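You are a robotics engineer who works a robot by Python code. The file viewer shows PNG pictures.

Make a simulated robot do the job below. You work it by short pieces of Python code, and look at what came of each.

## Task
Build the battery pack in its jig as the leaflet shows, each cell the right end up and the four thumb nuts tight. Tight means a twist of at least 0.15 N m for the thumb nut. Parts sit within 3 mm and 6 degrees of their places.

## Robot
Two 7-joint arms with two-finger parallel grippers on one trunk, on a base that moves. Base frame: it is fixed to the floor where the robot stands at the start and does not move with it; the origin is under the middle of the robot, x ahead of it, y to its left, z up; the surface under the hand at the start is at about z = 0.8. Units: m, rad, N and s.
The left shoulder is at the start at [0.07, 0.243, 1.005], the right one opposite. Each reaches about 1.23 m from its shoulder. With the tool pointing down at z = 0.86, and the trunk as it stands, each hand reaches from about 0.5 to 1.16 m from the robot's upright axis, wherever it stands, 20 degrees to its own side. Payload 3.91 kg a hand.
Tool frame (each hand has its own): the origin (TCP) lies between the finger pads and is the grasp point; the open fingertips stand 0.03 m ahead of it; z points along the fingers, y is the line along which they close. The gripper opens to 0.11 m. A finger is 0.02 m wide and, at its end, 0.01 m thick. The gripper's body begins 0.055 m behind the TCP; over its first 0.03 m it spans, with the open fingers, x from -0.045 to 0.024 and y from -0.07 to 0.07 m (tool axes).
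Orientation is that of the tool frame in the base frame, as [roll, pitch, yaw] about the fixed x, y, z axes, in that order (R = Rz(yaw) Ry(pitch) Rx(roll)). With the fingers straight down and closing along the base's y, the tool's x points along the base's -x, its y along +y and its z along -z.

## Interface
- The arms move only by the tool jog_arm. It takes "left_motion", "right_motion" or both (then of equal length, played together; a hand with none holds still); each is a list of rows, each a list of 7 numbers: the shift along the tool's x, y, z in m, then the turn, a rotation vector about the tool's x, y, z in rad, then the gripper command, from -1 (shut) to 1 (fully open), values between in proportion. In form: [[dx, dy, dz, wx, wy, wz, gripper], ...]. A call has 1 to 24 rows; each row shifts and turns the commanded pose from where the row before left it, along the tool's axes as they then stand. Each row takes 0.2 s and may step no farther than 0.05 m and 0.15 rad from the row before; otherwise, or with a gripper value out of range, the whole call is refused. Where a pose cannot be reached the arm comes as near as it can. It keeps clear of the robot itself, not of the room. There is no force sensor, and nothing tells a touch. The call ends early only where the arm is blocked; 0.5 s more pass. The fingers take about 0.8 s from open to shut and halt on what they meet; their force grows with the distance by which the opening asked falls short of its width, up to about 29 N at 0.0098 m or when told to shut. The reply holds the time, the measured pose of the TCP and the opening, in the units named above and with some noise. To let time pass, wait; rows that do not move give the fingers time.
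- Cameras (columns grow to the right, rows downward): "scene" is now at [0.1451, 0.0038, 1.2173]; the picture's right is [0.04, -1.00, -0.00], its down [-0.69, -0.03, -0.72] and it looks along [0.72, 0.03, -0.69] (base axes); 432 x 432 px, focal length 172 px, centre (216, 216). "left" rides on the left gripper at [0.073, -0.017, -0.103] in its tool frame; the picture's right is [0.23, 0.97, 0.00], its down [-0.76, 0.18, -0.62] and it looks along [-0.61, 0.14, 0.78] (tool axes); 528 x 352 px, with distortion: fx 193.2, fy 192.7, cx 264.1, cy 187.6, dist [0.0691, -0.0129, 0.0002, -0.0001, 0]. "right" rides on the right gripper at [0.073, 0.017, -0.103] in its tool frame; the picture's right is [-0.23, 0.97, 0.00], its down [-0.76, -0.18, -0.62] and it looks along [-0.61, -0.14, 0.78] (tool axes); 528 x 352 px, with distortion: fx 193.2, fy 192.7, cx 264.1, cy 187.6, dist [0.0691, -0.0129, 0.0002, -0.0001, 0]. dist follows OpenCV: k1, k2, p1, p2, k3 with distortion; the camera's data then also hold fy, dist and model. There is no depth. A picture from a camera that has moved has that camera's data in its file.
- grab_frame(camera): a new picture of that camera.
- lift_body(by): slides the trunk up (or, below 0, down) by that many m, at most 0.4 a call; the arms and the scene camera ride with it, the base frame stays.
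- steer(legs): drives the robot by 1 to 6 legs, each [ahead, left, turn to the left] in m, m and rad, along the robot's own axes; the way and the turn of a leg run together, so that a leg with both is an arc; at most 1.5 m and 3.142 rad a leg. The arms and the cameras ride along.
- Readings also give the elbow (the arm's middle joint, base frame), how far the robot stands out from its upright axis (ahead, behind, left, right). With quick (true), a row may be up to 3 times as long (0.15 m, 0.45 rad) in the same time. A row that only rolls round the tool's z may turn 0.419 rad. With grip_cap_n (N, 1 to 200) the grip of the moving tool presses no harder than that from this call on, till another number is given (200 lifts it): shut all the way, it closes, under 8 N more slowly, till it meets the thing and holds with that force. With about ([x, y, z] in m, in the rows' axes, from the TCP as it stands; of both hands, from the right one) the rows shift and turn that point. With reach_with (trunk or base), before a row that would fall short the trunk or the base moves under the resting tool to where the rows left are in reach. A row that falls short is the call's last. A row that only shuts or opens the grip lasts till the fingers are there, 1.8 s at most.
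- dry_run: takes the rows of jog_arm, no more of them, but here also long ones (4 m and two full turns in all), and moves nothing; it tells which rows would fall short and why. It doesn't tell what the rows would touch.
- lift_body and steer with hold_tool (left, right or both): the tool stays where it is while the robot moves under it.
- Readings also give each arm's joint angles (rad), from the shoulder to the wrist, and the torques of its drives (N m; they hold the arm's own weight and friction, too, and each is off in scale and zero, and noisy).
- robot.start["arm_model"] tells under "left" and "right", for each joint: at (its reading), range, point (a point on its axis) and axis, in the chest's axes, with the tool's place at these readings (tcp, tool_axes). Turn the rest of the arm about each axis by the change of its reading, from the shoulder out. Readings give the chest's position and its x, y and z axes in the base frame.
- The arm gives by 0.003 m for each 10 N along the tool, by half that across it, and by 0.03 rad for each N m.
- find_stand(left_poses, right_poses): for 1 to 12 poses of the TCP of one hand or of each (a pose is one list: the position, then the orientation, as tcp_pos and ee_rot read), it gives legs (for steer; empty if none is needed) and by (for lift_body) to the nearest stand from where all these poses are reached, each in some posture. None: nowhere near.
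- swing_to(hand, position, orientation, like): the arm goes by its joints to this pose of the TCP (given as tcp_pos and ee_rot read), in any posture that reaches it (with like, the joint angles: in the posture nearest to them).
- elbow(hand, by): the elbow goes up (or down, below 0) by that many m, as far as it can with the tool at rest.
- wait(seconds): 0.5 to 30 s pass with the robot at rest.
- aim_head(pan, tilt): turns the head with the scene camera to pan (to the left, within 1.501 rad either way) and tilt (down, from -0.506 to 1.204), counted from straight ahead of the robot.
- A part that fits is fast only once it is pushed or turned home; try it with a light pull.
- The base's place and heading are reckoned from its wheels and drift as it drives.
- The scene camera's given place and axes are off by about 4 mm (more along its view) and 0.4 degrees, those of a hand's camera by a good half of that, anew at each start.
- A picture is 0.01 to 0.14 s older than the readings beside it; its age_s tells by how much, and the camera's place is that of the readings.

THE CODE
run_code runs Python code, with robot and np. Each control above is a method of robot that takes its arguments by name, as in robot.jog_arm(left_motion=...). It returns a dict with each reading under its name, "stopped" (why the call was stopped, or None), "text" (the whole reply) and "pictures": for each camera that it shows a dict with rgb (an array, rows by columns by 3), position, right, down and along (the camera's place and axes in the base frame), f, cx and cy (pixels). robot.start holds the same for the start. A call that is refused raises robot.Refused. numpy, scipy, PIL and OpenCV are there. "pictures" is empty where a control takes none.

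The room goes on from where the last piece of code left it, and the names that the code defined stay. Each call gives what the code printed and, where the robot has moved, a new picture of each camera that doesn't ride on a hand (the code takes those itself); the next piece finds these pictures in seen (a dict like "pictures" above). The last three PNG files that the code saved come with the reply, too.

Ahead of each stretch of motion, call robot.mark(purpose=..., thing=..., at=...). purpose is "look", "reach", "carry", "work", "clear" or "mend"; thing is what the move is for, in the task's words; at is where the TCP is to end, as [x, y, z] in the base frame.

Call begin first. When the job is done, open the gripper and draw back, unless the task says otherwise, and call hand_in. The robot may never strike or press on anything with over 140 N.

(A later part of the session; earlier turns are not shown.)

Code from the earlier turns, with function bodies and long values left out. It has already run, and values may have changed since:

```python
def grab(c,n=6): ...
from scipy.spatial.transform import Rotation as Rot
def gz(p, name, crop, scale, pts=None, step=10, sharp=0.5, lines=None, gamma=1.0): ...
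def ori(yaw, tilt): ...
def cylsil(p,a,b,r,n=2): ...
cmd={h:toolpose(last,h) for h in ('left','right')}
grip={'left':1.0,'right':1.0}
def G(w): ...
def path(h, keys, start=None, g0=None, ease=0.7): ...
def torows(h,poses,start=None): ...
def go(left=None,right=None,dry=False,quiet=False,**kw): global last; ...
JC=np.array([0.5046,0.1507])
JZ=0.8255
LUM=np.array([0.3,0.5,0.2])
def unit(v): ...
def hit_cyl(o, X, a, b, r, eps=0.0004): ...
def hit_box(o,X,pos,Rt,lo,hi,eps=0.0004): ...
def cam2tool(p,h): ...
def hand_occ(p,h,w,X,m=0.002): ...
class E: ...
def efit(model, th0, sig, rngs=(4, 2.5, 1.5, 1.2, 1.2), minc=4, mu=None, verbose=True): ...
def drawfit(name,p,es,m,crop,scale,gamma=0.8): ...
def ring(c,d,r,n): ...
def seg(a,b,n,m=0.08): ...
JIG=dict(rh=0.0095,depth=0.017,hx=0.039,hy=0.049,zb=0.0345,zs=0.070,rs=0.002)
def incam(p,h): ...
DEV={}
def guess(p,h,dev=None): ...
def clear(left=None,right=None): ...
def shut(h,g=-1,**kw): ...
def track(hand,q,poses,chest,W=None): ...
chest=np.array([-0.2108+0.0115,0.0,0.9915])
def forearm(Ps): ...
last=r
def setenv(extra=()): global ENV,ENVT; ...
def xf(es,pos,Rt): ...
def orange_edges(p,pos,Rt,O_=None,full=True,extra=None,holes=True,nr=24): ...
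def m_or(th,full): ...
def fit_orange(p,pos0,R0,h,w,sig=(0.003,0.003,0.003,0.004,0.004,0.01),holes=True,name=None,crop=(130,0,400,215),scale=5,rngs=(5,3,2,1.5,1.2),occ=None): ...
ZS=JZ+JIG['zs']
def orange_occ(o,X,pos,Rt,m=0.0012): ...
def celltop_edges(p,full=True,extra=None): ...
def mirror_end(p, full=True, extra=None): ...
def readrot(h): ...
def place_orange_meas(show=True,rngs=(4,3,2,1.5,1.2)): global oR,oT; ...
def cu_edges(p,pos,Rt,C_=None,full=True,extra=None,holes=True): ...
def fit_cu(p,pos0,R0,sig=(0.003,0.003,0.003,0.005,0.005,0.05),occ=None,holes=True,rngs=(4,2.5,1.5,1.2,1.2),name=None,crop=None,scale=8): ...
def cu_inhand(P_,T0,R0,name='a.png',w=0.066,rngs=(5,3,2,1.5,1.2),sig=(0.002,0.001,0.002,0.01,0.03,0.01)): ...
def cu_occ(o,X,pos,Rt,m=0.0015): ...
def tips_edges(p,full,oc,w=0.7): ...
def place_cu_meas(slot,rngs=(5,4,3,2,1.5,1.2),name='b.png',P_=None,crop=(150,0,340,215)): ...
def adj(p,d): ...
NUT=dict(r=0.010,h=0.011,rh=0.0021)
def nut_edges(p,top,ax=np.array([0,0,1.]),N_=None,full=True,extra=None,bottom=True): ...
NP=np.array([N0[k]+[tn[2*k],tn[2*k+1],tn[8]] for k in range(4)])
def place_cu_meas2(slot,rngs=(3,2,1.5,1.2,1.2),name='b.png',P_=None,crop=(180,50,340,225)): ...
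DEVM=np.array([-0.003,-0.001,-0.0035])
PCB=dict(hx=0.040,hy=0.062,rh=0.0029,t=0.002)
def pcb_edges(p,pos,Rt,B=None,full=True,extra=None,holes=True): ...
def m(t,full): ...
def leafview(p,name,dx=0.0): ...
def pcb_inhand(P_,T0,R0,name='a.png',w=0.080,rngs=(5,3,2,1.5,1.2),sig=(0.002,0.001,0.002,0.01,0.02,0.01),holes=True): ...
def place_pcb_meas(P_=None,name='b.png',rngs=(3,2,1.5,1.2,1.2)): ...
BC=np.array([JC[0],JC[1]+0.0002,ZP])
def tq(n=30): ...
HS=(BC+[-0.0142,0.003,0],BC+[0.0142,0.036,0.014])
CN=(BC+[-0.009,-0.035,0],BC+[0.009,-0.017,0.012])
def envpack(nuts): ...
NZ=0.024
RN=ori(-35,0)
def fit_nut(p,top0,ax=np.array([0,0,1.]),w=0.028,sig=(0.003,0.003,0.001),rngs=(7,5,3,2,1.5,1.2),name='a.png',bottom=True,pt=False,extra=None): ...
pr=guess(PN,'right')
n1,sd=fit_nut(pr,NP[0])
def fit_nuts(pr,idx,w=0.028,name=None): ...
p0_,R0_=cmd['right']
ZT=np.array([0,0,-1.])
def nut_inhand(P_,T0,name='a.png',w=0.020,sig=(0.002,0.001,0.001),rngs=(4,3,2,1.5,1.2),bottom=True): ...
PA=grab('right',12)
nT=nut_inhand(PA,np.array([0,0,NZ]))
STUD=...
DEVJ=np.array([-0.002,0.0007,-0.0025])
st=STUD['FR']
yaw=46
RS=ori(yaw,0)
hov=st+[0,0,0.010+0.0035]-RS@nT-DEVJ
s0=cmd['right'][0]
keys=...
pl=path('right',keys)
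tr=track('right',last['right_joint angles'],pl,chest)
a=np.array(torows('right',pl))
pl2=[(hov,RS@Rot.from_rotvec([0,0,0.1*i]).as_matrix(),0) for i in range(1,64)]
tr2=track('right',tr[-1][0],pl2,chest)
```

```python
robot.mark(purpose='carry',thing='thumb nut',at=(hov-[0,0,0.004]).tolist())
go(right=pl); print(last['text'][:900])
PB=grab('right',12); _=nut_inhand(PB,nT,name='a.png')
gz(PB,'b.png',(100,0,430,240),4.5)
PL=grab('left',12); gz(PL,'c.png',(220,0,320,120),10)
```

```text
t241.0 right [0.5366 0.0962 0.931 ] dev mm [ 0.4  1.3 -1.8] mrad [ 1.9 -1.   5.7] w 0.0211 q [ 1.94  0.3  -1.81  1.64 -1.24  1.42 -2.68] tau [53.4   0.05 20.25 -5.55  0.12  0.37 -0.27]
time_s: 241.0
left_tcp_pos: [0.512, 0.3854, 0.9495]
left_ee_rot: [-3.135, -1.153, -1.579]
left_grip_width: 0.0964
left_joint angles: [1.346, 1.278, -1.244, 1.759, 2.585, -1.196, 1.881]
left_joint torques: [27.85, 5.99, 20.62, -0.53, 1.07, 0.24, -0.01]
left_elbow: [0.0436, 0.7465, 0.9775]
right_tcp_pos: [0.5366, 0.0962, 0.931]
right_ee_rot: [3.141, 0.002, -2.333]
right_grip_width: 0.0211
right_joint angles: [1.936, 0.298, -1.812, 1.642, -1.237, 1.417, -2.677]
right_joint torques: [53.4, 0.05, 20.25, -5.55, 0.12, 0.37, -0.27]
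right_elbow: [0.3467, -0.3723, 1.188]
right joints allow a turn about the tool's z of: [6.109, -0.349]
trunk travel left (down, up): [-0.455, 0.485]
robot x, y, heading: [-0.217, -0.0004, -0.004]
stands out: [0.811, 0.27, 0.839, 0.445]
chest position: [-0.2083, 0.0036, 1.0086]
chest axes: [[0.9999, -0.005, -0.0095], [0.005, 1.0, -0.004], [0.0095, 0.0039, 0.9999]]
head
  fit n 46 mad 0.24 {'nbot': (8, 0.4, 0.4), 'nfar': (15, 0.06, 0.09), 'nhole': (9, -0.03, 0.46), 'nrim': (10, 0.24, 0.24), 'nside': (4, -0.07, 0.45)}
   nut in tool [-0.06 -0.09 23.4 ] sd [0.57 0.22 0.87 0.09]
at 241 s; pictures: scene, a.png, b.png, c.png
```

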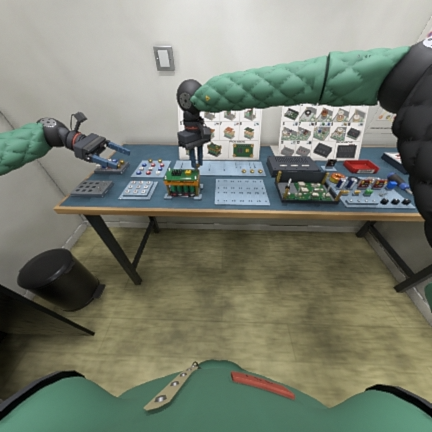

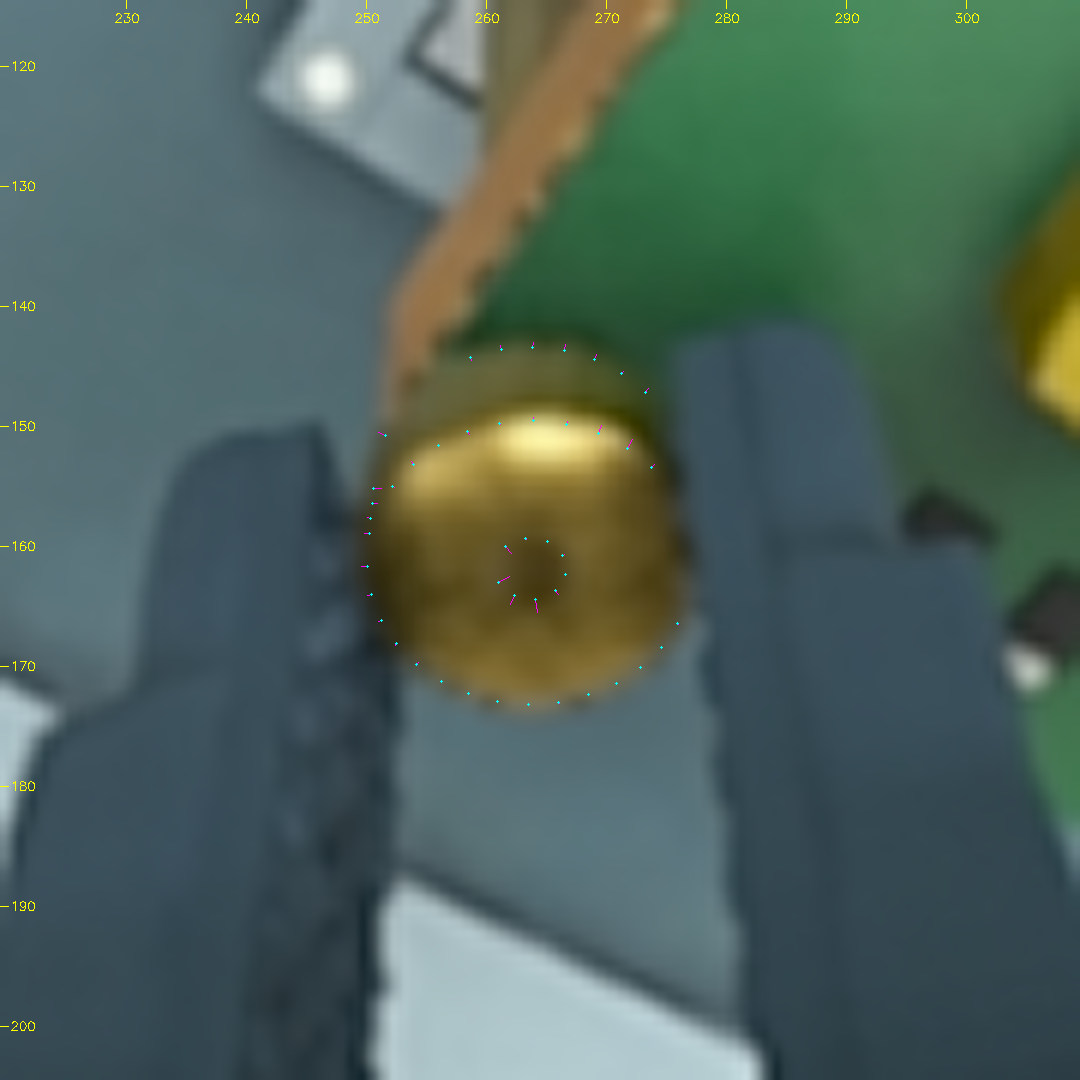

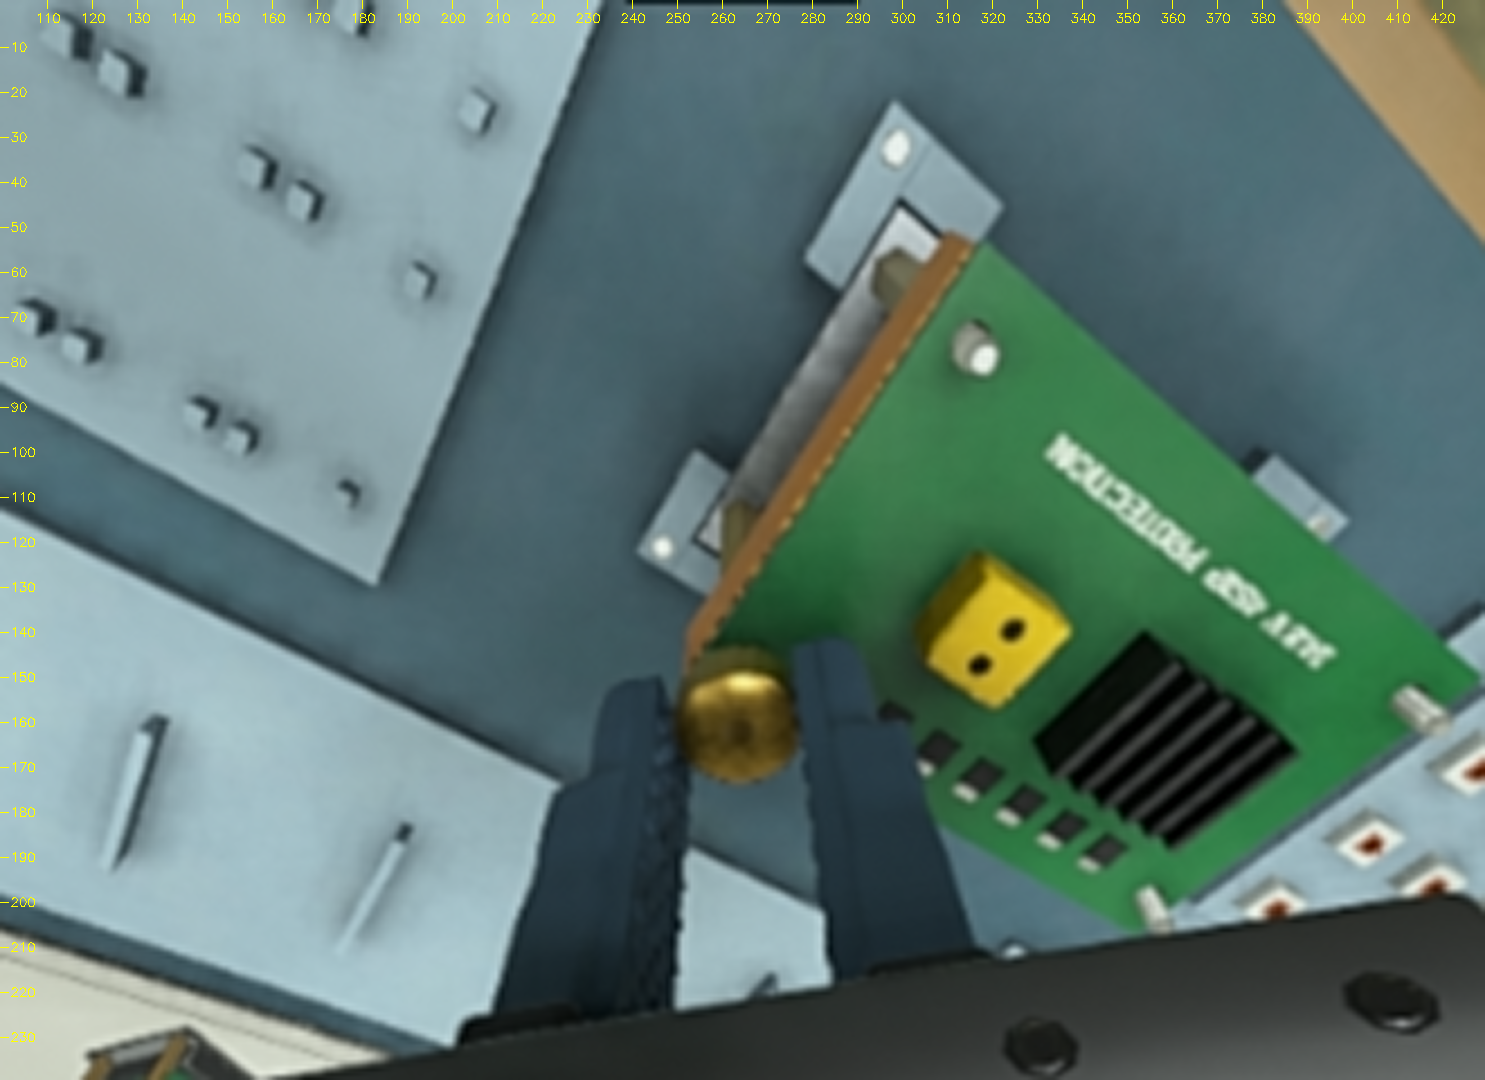

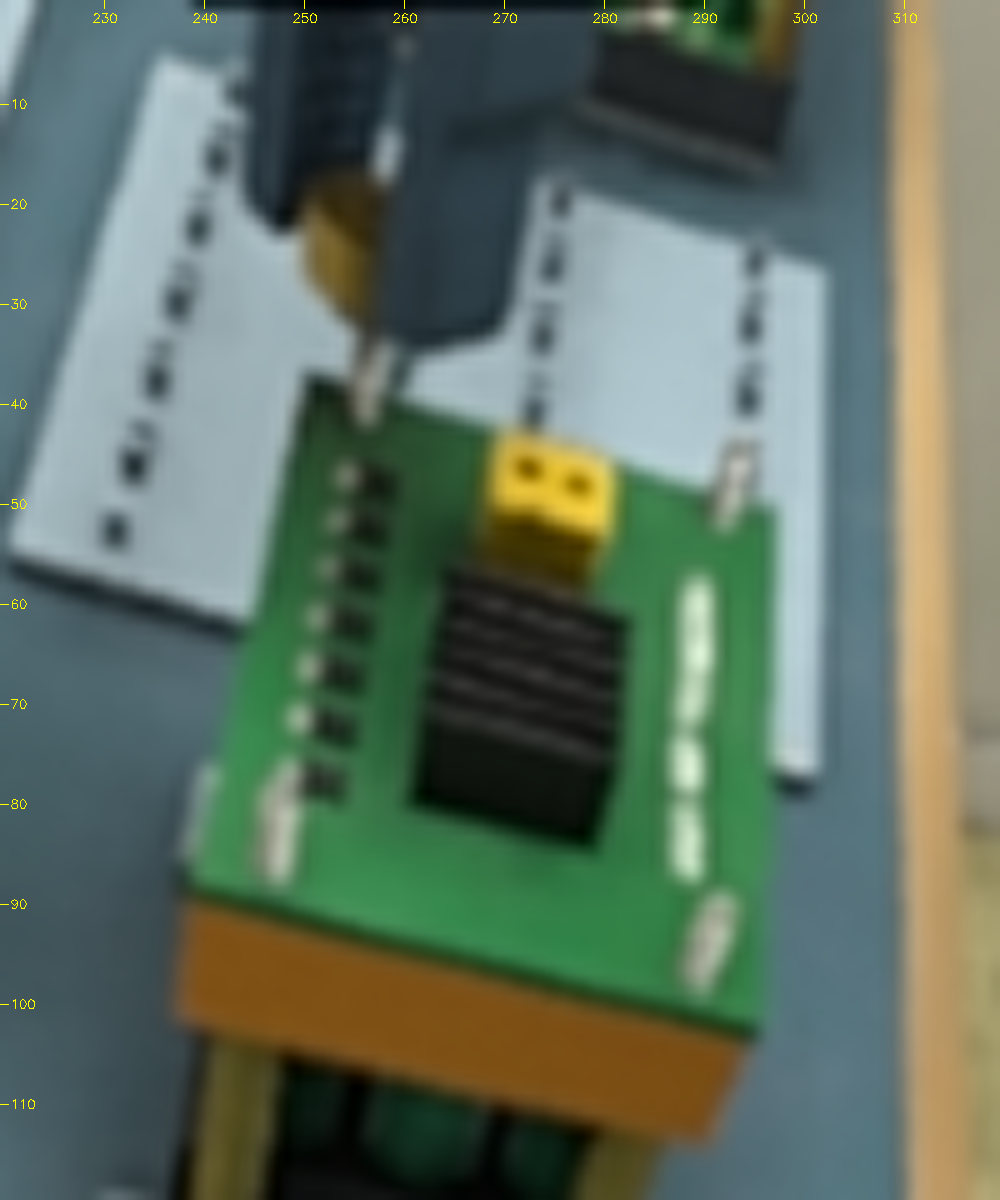

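```python
done_nuts=[]
Z=np.array([0,0,1.]);I3=np.eye(3);Z3=np.zeros(3)
def pack_occ(o,X):
    h=hit_box(o,X,Z3,I3,HS[0]-[0.001,0.001,0],HS[1]+0.001)|hit_box(o,X,Z3,I3,CN[0]-[0.001,0.001,0],CN[1]+0.001)
    for s in STUD.values(): h|=hit_cyl(o,X,s-[0,0,0.0105],s+[0,0,0.001],0.0037)
    for s in done_nuts: h|=hit_cyl(o,X,s-[0,0,0.0098],s+[0,0,0.001],0.012)
    return h
def pack_edges(p,full,extra,off=Z3,offb=Z3,BZ=None):
    o=p['position'];es=[];c=BC+off+offb
    B=PCB
    for s in (1,-1):
        for ax,h,hh,n in ((0,B['hx'],B['hy'],26),(1,B['hy'],B['hx'],20)):
            u=I3[ax];v=I3[1-ax];dz=-0.0018 if s*(o-c)[ax]>h else 0
            X,T=seg(c+u*s*h-v*hh+Z*dz,c+u*s*h+v*hh+Z*dz,n,0.05); es.append(E(X,T,-s*u,np.array([-0.8,1,-0.2]),tag='b%s%d'%('xy'[ax],s)))
    if full:
        for e in es: e.vis=e.vis&~pack_occ(o,e.X)&~extra(e.X)
    n0=len(es)
    for k,s in STUD.items():
        if any(np.linalg.norm((s-d)[:2])<0.005 for d in done_nuts): continue
        s=s+off;d=unit(o-s)
        if d[2]>0.8:
            X,T,O=ring(s,Z,0.0017,12); es.append(E(X,T,-O,np.array([0.7,0,0.3]),tag='tip',w=0.7))
        else:
            a=s-Z*0.009;b=s-Z*0.002
            for S_ in cylsil(p,a,b,0.0025,5): es.append(E(S_,Z,unit(a-S_[0]),np.array([1.,-0.3,-0.3]),tag='stud',w=0.6))
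    if full:
        for e in es[n0:]: e.vis=e.vis&~extra(e.X)&~hit_box(o,e.X,Z3,I3,HS[0],HS[1]+0.001)&~hit_box(o,e.X,Z3,I3,CN[0],CN[1]+0.001)
    n0=len(es);C=np.array([JC[0],JC[1],JZ]);J=JIG
    for t in (1,-1):
        for s in (1,-1):
            X,T,O=ring(C+[s*J['sx'],t*J['sy'],J['zbr']],Z,J['rsc'],10); es.append(E(X,T,-O,np.array([1.,0,-0.3]),tag='screw',w=0.7))
            X,T=seg(C+[s*J['bx'],t*J['by'],J['zbr']],C+[s*J['bx'],t*(J['by']-0.028),J['zbr']],8); es.append(E(X,T,(-s,0,0),LUM,tag='bx',w=0.5))
            X,T=seg(C+[s*J['bx'],t*J['by'],J['zbr']],C+[s*(J['bx']-0.028),t*J['by'],J['zbr']],8); es.append(E(X,T,(0,-t,0),LUM,tag='by',w=0.5))
    if full:
        for e in es[n0:]:
            hid=hit_box(o,e.X,BC,I3,(-0.042,-0.064,-0.024),(0.042,0.064,0.001))|hit_box(o,e.X,BC,I3,(-0.041,-0.049,-0.074),(0.041,0.049,0))|pack_occ(o,e.X)|extra(e.X)
            for s in STUD.values(): hid|=hit_cyl(o,e.X,s-[0,0,0.086],s-[0,0,0.03],0.0075)
            e.vis=e.vis&~hid
    return es
def rhand_occ(o,X,pos,Rt,w,m=0.0015):
    hid=np.zeros(len(X),bool)
    for s in (1,-1):
        for (y0,y1,z0,z1,xw) in ((w/2,w/2+0.011+m,0,0.03+m,0.01+m),(w/2,w/2+0.017+m,-0.06,0.002+m,0.012+m)):
            hid|=hit_box(o,X,pos,Rt,(-xw,min(s*y0,s*y1),z0),(xw,max(s*y0,s*y1),z1))
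    return hid
pR0=guess(PB,'right'); pL0=guess(PL,'left',np.array([0.001,-0.002,0]))
def m(t,full):
    pr=adj(pR0,t[:6]);pl_=adj(pL0,t[6:12]);pos,Rt=cam2tool(pr,'right');top=pos+Rt@(nT+t[12:15]);N_=dict(NUT,r=NUT['r']+t[15],h=NUT['h']+t[16]);offb=np.r_[t[17:19],0]
    ocn=lambda o:(lambda X:hit_cyl(o,X,top-Z*0.011,top,0.012))
    er=pack_edges(pr,full,lambda X:hand_occ(pr,'right',0.023,X)|ocn(pr['position'])(X),offb=offb)+nut_edges(pr,top,Z,N_,full,lambda X:hand_occ(pr,'right',0.023,X,0.001))
    el=pack_edges(pl_,full,lambda X:rhand_occ(pl_['position'],X,pos,Rt,0.022)|ocn(pl_['position'])(X)|hand_occ(pl_,'left',0.096,X),offb=offb)+[e for e in nut_edges(pl_,top,Z,N_,full,lambda X:rhand_occ(pl_['position'],X,pos,Rt,0.024)) if e.tag in('nbot','nside','nfar')]
    for e in el:
        if e.tag[0]=='n': e.tag='L'+e.tag
    return [(pr,er),(pl_,el)]
t,sd,M=efit(m,np.zeros(19),[0.003]*3+[0.004]*3+[0.004]*3+[0.006]*3+[0.003,0.001,0.004]+[0.0008,0.001]+[0.0003]*2,rngs=(5,4,3,2,1.5,1.2,1.2))
mm=m(t,True);pos,Rt=cam2tool(mm[0][0],'right');top=pos+Rt@(nT+t[12:15])
print('dev',(pos-cmd['right'][0])*1000,1000*Rot.from_matrix(Rt@cmd['right'][1].T).as_rotvec());print('nut in tool',(nT+t[12:15])*1000,'r,h',NUT['r']+t[15],NUT['h']+t[16],t[17:]*1000,'top-stud',(top-st)*1000);print(sd*1000)
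drawfit('a.png',mm[0][0],mm[0][1],M[0],(220,10,440,220),7); drawfit('b.png',mm[1][0],mm[1][1],M[1],(220,5,320,145),10)
```

```text
fit n 358 mad 0.16 {'Lnbot': (7, -0.65, 0.65), 'Lnfar': (8, -0.1, 0.12), 'Lnside': (4, 0.56, 0.56), 'bx': (37, 0.04, 0.04), 'bx-1': (52, -0.03, 0.18), 'bx1': (25, -0.12, 0.21), 'by': (33, 0.38, 0.41), 'by-1': (27, -0.07, 0.11), 'by1': (30, -0.05, 0.08), 'nbot': (9, 0.31, 0.44), 'nfar': (16, 0.03, 0.06), 'nhole': (7, 0.01, 0.13), 'nrim': (10, 0.11, 0.28), 'nside': (4, -0.19, 0.43), 'screw': (31, -0.06, 0.16), 'stud': (46, 0.08, 0.28), 'tip': (12, -0.07, 0.1)}
dev [-0.5882  0.0802 -2.9133] [ 7.2215 -2.0592  7.8752]
nut in tool [ 0.398  -0.0022 22.652 ] r,h 0.01012745664437137 0.009329564148008035 [-0.2047  0.1436] top-stud [ 0.8257 -0.809  14.0458]
[0.4042 0.3615 0.415  2.1176 2.0375 1.3496 1.1906 0.8099 1.1572 3.3482 3.6935 2.9149 0.3743 0.1795 0.6108 0.1712 0.6794 0.124  0.1657]
at 241 s; pictures: a.png, b.png
```

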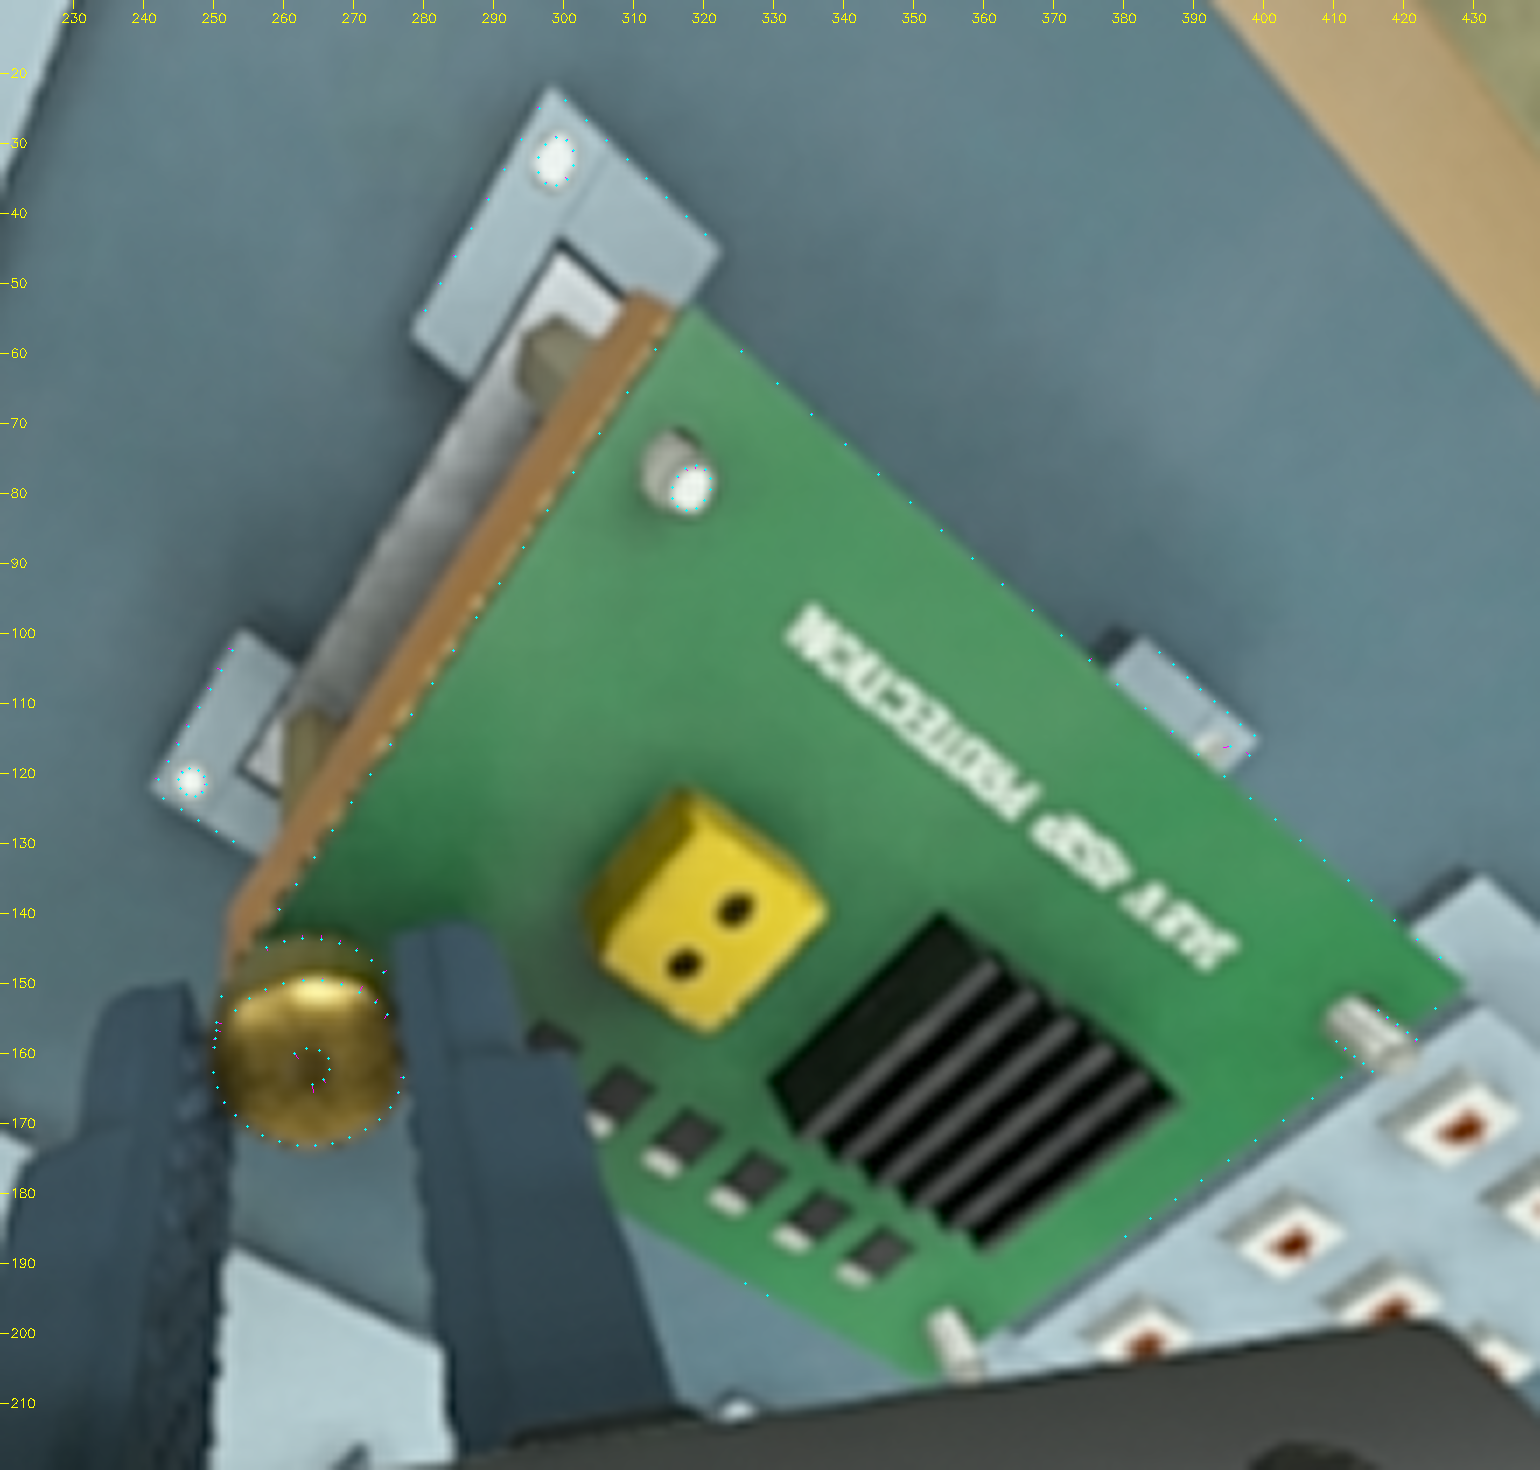

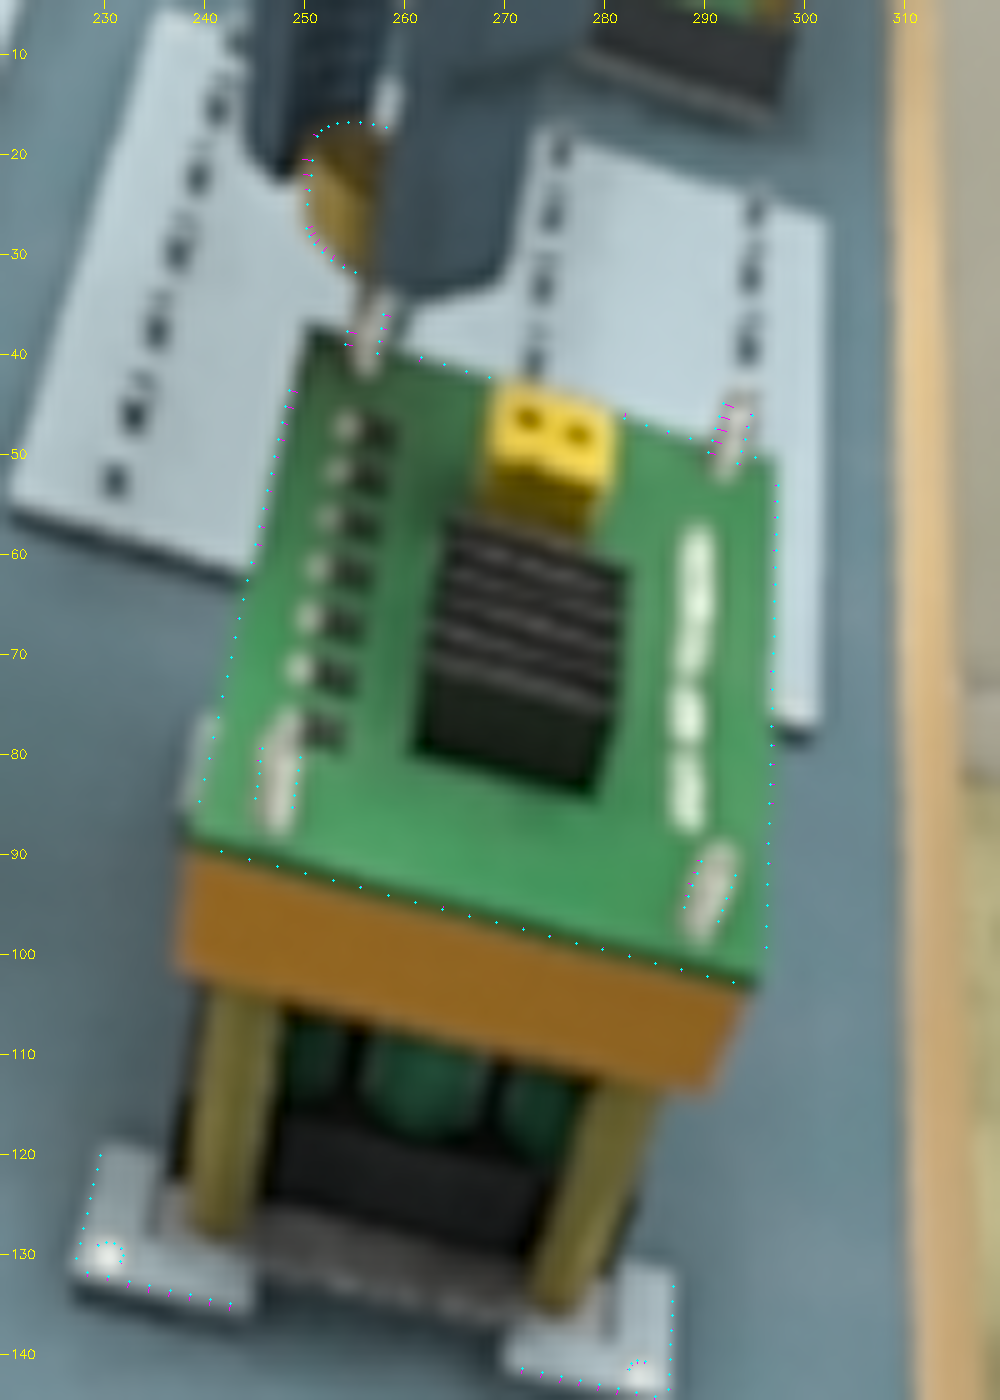

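```python
NUT.update(r=0.0101,h=0.0098); nT=np.array([0.0001,-0.00005,0.0231]); OFFB=np.array([-0.0002,0.0001,0])
DEVR=Rot.from_matrix(Rt@cmd['right'][1].T).as_rotvec()*0.5
def reg(P_=None,w=0.022,name=None,nut=None,rngs=(4,3,2,1.5,1.2),crop=(100,0,440,230),quiet=False):
    P_=P_ or grab('right',10); p0=guess(P_,'right')
    def m(t,full):
        p=adj(p0,t);pos,Rt=cam2tool(p,'right');o=p['position'];top=pos+Rt@nT if nut is None else nut
        return [(p,pack_edges(p,full,lambda X:hand_occ(p,'right',w+0.002,X)|hit_cyl(o,X,top-Z*0.011,top+Z*0.001,0.012),offb=OFFB))]
    t,sd,M=efit(m,np.zeros(6),[0.003]*3+[0.005]*3,rngs=rngs,verbose=not quiet)
    p,es=m(t,True)[0];pos,Rt=cam2tool(p,'right');DEV['right']=pos-cmd['right'][0]
    if name: drawfit(name,p,es,M[0],crop,4.5)
    print('   dev',np.round(DEV['right']*1000,2),'mrad',np.round(1000*Rot.from_matrix(Rt@cmd['right'][1].T).as_rotvec(),1),'sd',np.round(sd[:3]*1000,2),'| tcp-stud',np.round((pos+Rt@[0,0,0.023]-st)*1000,2),'| held nut top-stud',np.round((pos+Rt@nT-st)*1000,2))
    return p,pos,Rt
RZt=lambda a:Rot.from_rotvec([0,0,a]).as_matrix()
p0_,R0_=cmd['right'];g=grip['right'];R1=R0_@RZt(-0.2)
go(right=[(p0_,R1,g),(p0_+[-0.0004,0.0002,-0.0015],R1,g),(p0_+[-0.0007,0.0004,-0.003],R1,g)])
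PB=grab('right',10); p,pos,Rt=reg(PB); _=nut_inhand(PB,nT,name=None)
```

```text
t241.8 right [0.5344 0.0968 0.929 ] dev mm [-1.1  1.5 -0.8] mrad [-1.2  0.  -0.3] w 0.0211 q [ 1.92  0.3  -1.8   1.65 -1.25  1.43 -2.86] tau [53.6   0.96 20.39 -4.9   0.11  0.38 -0.29]
  fit n 111 mad 0.14 {'bx': (15, -0.05, 0.08), 'bx-1': (26, 0.08, 0.15), 'by': (16, 0.26, 0.26), 'by-1': (17, -0.12, 0.14), 'by1': (1, -0.36, 0.36), 'screw': (20, -0.04, 0.07), 'stud': (4, -0.17, 0.17), 'tip': (12, -0.1, 0.1)}
   dev [-1.63 -0.47 -2.67] mrad [ 6.6 -0.6  4.6] sd [0.48 0.48 0.61] | tcp-stud [-0.67 -0.68 10.95] | held nut top-stud [-0.69 -0.79 10.85]
  fit n 46 mad 0.26 {'nbot': (8, 0.26, 0.32), 'nfar': (15, 0.05, 0.13), 'nhole': (9, 0.51, 0.58), 'nrim': (10, 0.16, 0.2), 'nside': (4, -0.02, 0.4)}
   nut in tool [ 0.2   0.02 22.91] sd [0.57 0.24 0.87 0.09]
at 242 s; pictures: scene
```

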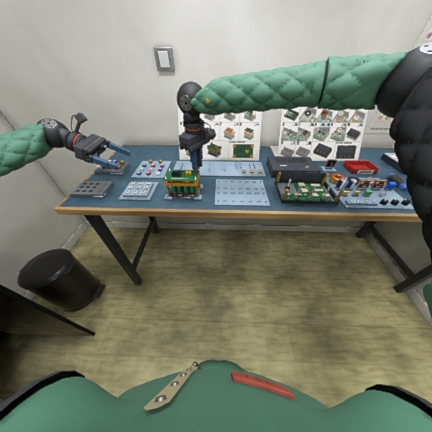

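```python
p0_,R0_=cmd['right']
go(right=[(p0_+[0.0004,0.0005,-0.0003],R0_,g),(p0_+[0.0004,0.0005,-0.0015],R0_,g),(p0_+[0.0004,0.0005,-0.003],R0_,g)])
PB=grab('right',10); p,pos,Rt=reg(PB); _=nut_inhand(PB,nT,name='a.png')
PL=grab('left',12); gz(PL,'c.png',(235,5,305,60),16)
```

```text
t242.8 right [0.5355 0.0976 0.9258] dev mm [-0.4  1.8 -1. ] mrad [ 0.9  1.3 -0.3] w 0.0211 q [ 1.92  0.3  -1.8   1.65 -1.25  1.42 -2.86] tau [53.2   0.87 20.06 -4.8   0.1   0.43 -0.31]
  fit n 108 mad 0.15 {'bx': (15, -0.14, 0.14), 'bx-1': (26, 0.05, 0.12), 'by': (16, 0.26, 0.26), 'by-1': (17, -0.1, 0.13), 'screw': (20, -0.02, 0.09), 'stud': (2, -0.04, 0.05), 'tip': (12, -0.12, 0.12)}
   dev [-1.65 -0.26 -3.11] mrad [ 6.1 -0.2  3.9] sd [0.48 0.6  0.73] | tcp-stud [-0.3   0.02  7.5 ] | held nut top-stud [-0.31 -0.09  7.4 ]
  fit n 39 mad 0.23 {'nbot': (8, 0.21, 0.3), 'nfar': (15, 0.04, 0.14), 'nhole': (3, 0.82, 0.82), 'nrim': (10, 0.14, 0.21), 'nside': (3, 0.31, 0.39)}
   nut in tool [ 0.23  0.03 22.88] sd [0.58 0.25 0.88 0.09]
at 243 s; pictures: scene, a.png, c.png
```

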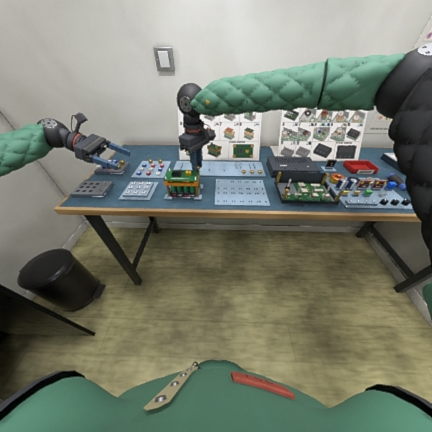

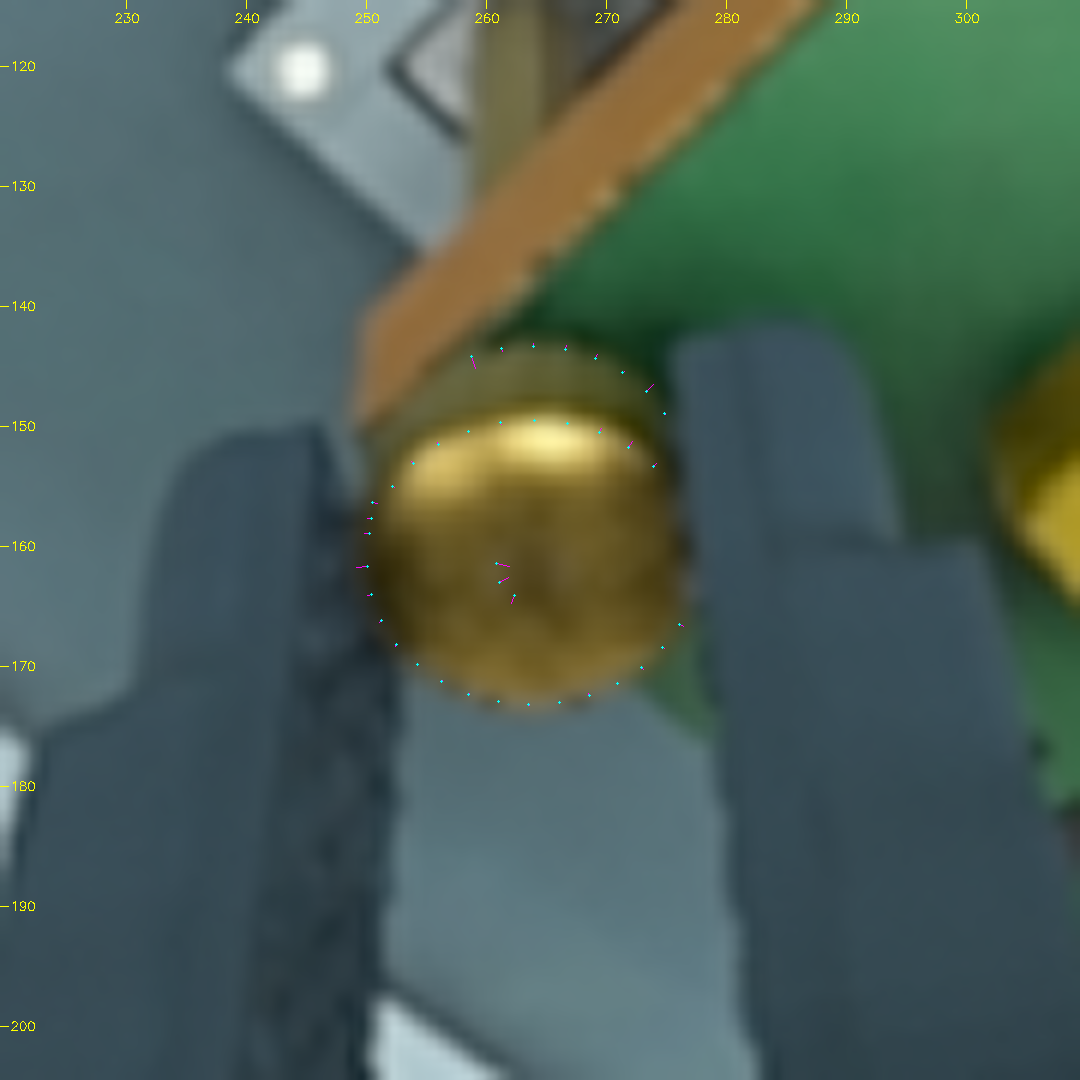

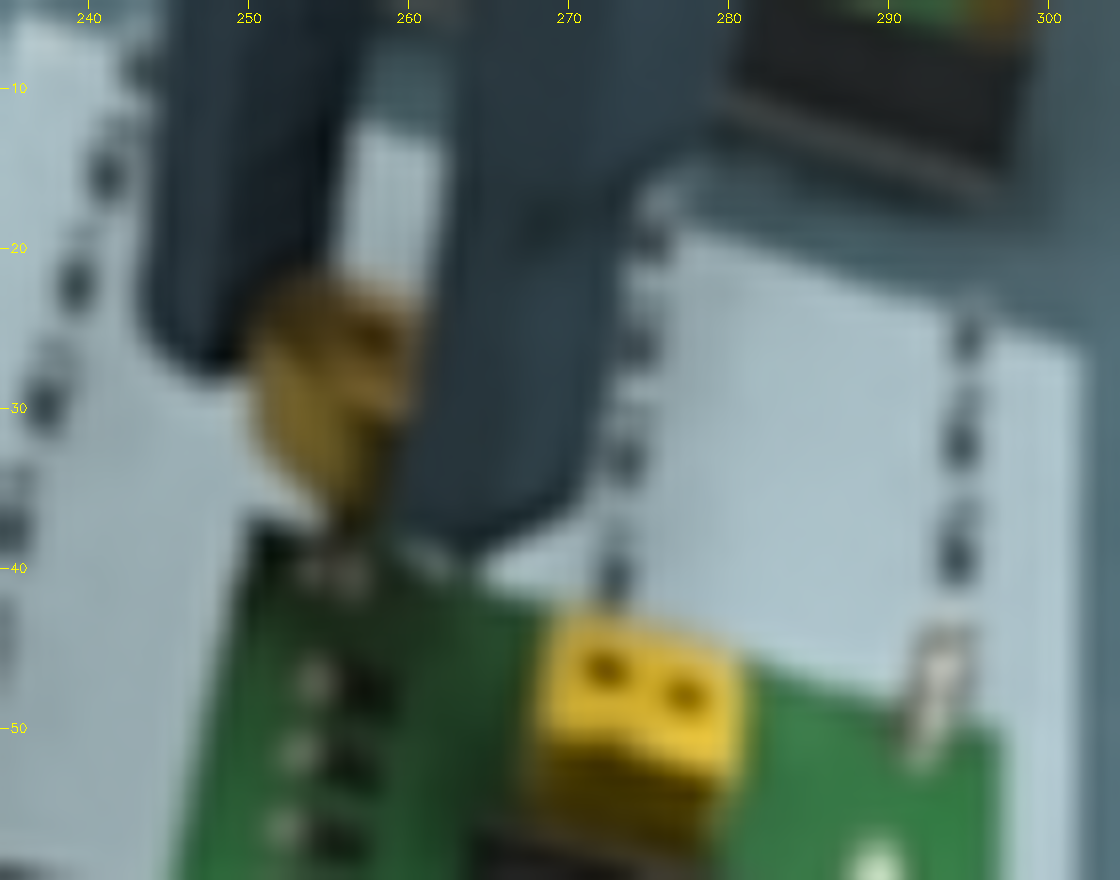

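```python
p0_,R0_=cmd['right']
go(right=[(2,p0_+[0.0001,0,-0.003],None,None)])
PB=grab('right',10); p,pos,Rt=reg(PB); _=nut_inhand(PB,nT,name='a.png')
PL=grab('left',12); gz(PL,'c.png',(235,5,305,60),16)
```

```text
t244.0 right [0.5356 0.0969 0.9223] dev mm [-0.4  1.1 -1.5] mrad [ 0.9  1.3 -0.3] w 0.021 q [ 1.91  0.3  -1.8   1.65 -1.26  1.42 -2.86] tau [54.55  1.02 20.96 -5.19  0.08  0.46 -0.25]
  fit n 105 mad 0.13 {'bx': (15, -0.18, 0.18), 'bx-1': (26, 0.03, 0.1), 'by': (16, 0.17, 0.17), 'by-1': (16, -0.05, 0.08), 'screw': (20, -0.07, 0.12), 'tip': (12, -0.05, 0.06)}
   dev [-1.52 -0.11 -3.45] mrad [5.8 1.4 5.5] sd [0.47 0.6  0.71] | tcp-stud [-0.11  0.16  4.17] | held nut top-stud [-0.12  0.05  4.07]
  fit n 45 mad 0.19 {'nbot': (7, 0.1, 0.1), 'nfar': (15, 0.05, 0.11), 'nhole': (10, -0.04, 0.41), 'nrim': (10, 0.15, 0.26), 'nside': (3, 0.36, 0.36)}
   nut in tool [ 0.13  0.1  22.93] sd [0.56 0.23 0.87 0.09]
at 244 s; pictures: scene, a.png, c.png
```

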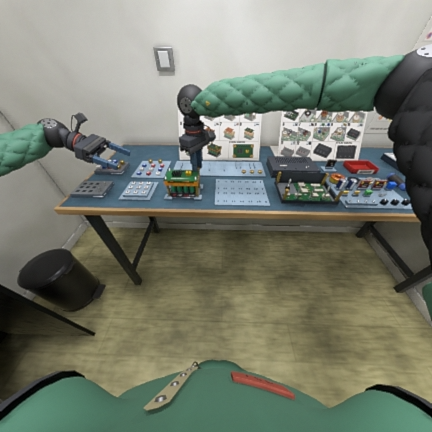

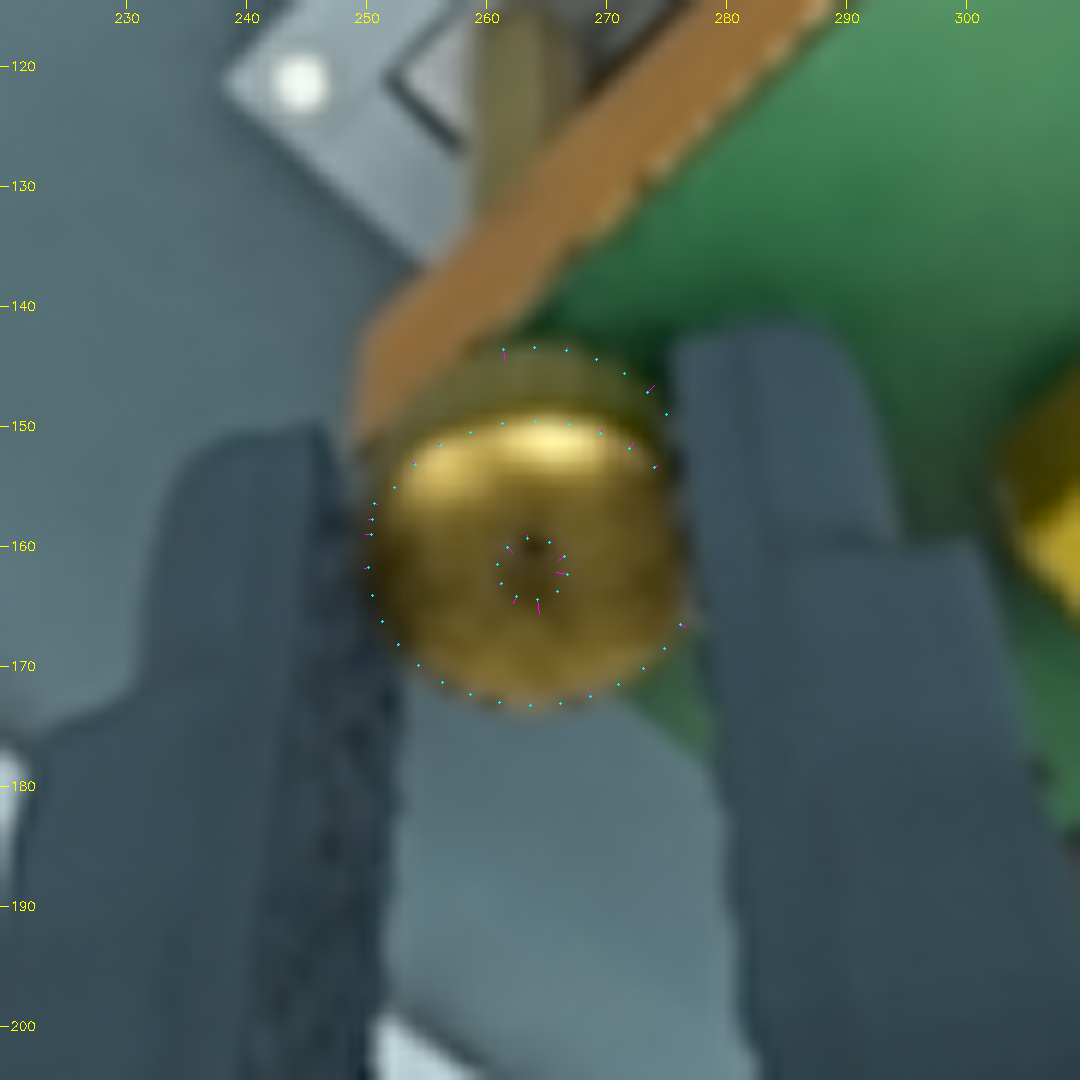

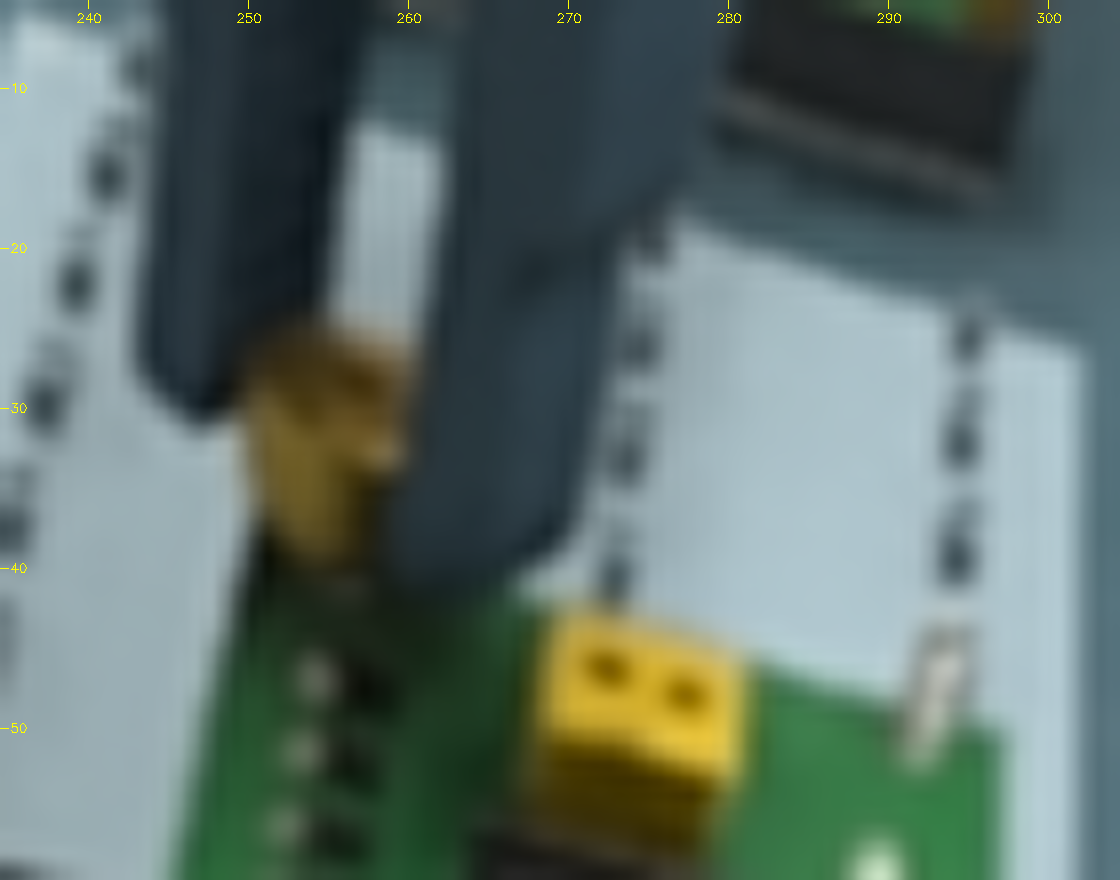

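```python
p0_,R0_=cmd['right']
go(right=[(2,p0_+[0,0,-0.0035],None,None)])
PB=grab('right',10); p,pos,Rt=reg(PB); _=nut_inhand(PB,nT,name='a.png')
PL=grab('left',12); gz(PL,'c.png',(235,5,305,60),16)
```

```text
t244.6 right [0.5356 0.0969 0.9223] dev mm [-0.4  1.1  2. ] mrad [ 1.2 -0.   0.7] w 0.021 q [ 1.91  0.3  -1.8   1.65 -1.26  1.42 -2.86] tau [49.18 -0.17 17.54 -4.49  0.07  0.45 -0.33]
  fit n 105 mad 0.14 {'bx': (15, -0.2, 0.2), 'bx-1': (26, 0.02, 0.09), 'by': (16, 0.18, 0.18), 'by-1': (16, -0.05, 0.08), 'screw': (20, -0.07, 0.15), 'tip': (12, -0.09, 0.09)}
   dev [-1.57 -0.   -0.23] mrad [5.8 0.5 5.8] sd [0.47 0.6  0.73] | tcp-stud [-0.14  0.27  3.89] | held nut top-stud [-0.15  0.16  3.79]
  fit n 43 mad 0.15 {'nbot': (7, 0.07, 0.34), 'nfar': (15, 0.03, 0.14), 'nhole': (7, -0.09, 0.15), 'nrim': (10, 0.15, 0.22), 'nside': (4, -0.23, 0.43)}
   nut in tool [ 0.07  0.14 22.98] sd [0.57 0.23 0.87 0.09]
at 245 s; pictures: scene, a.png, c.png
```

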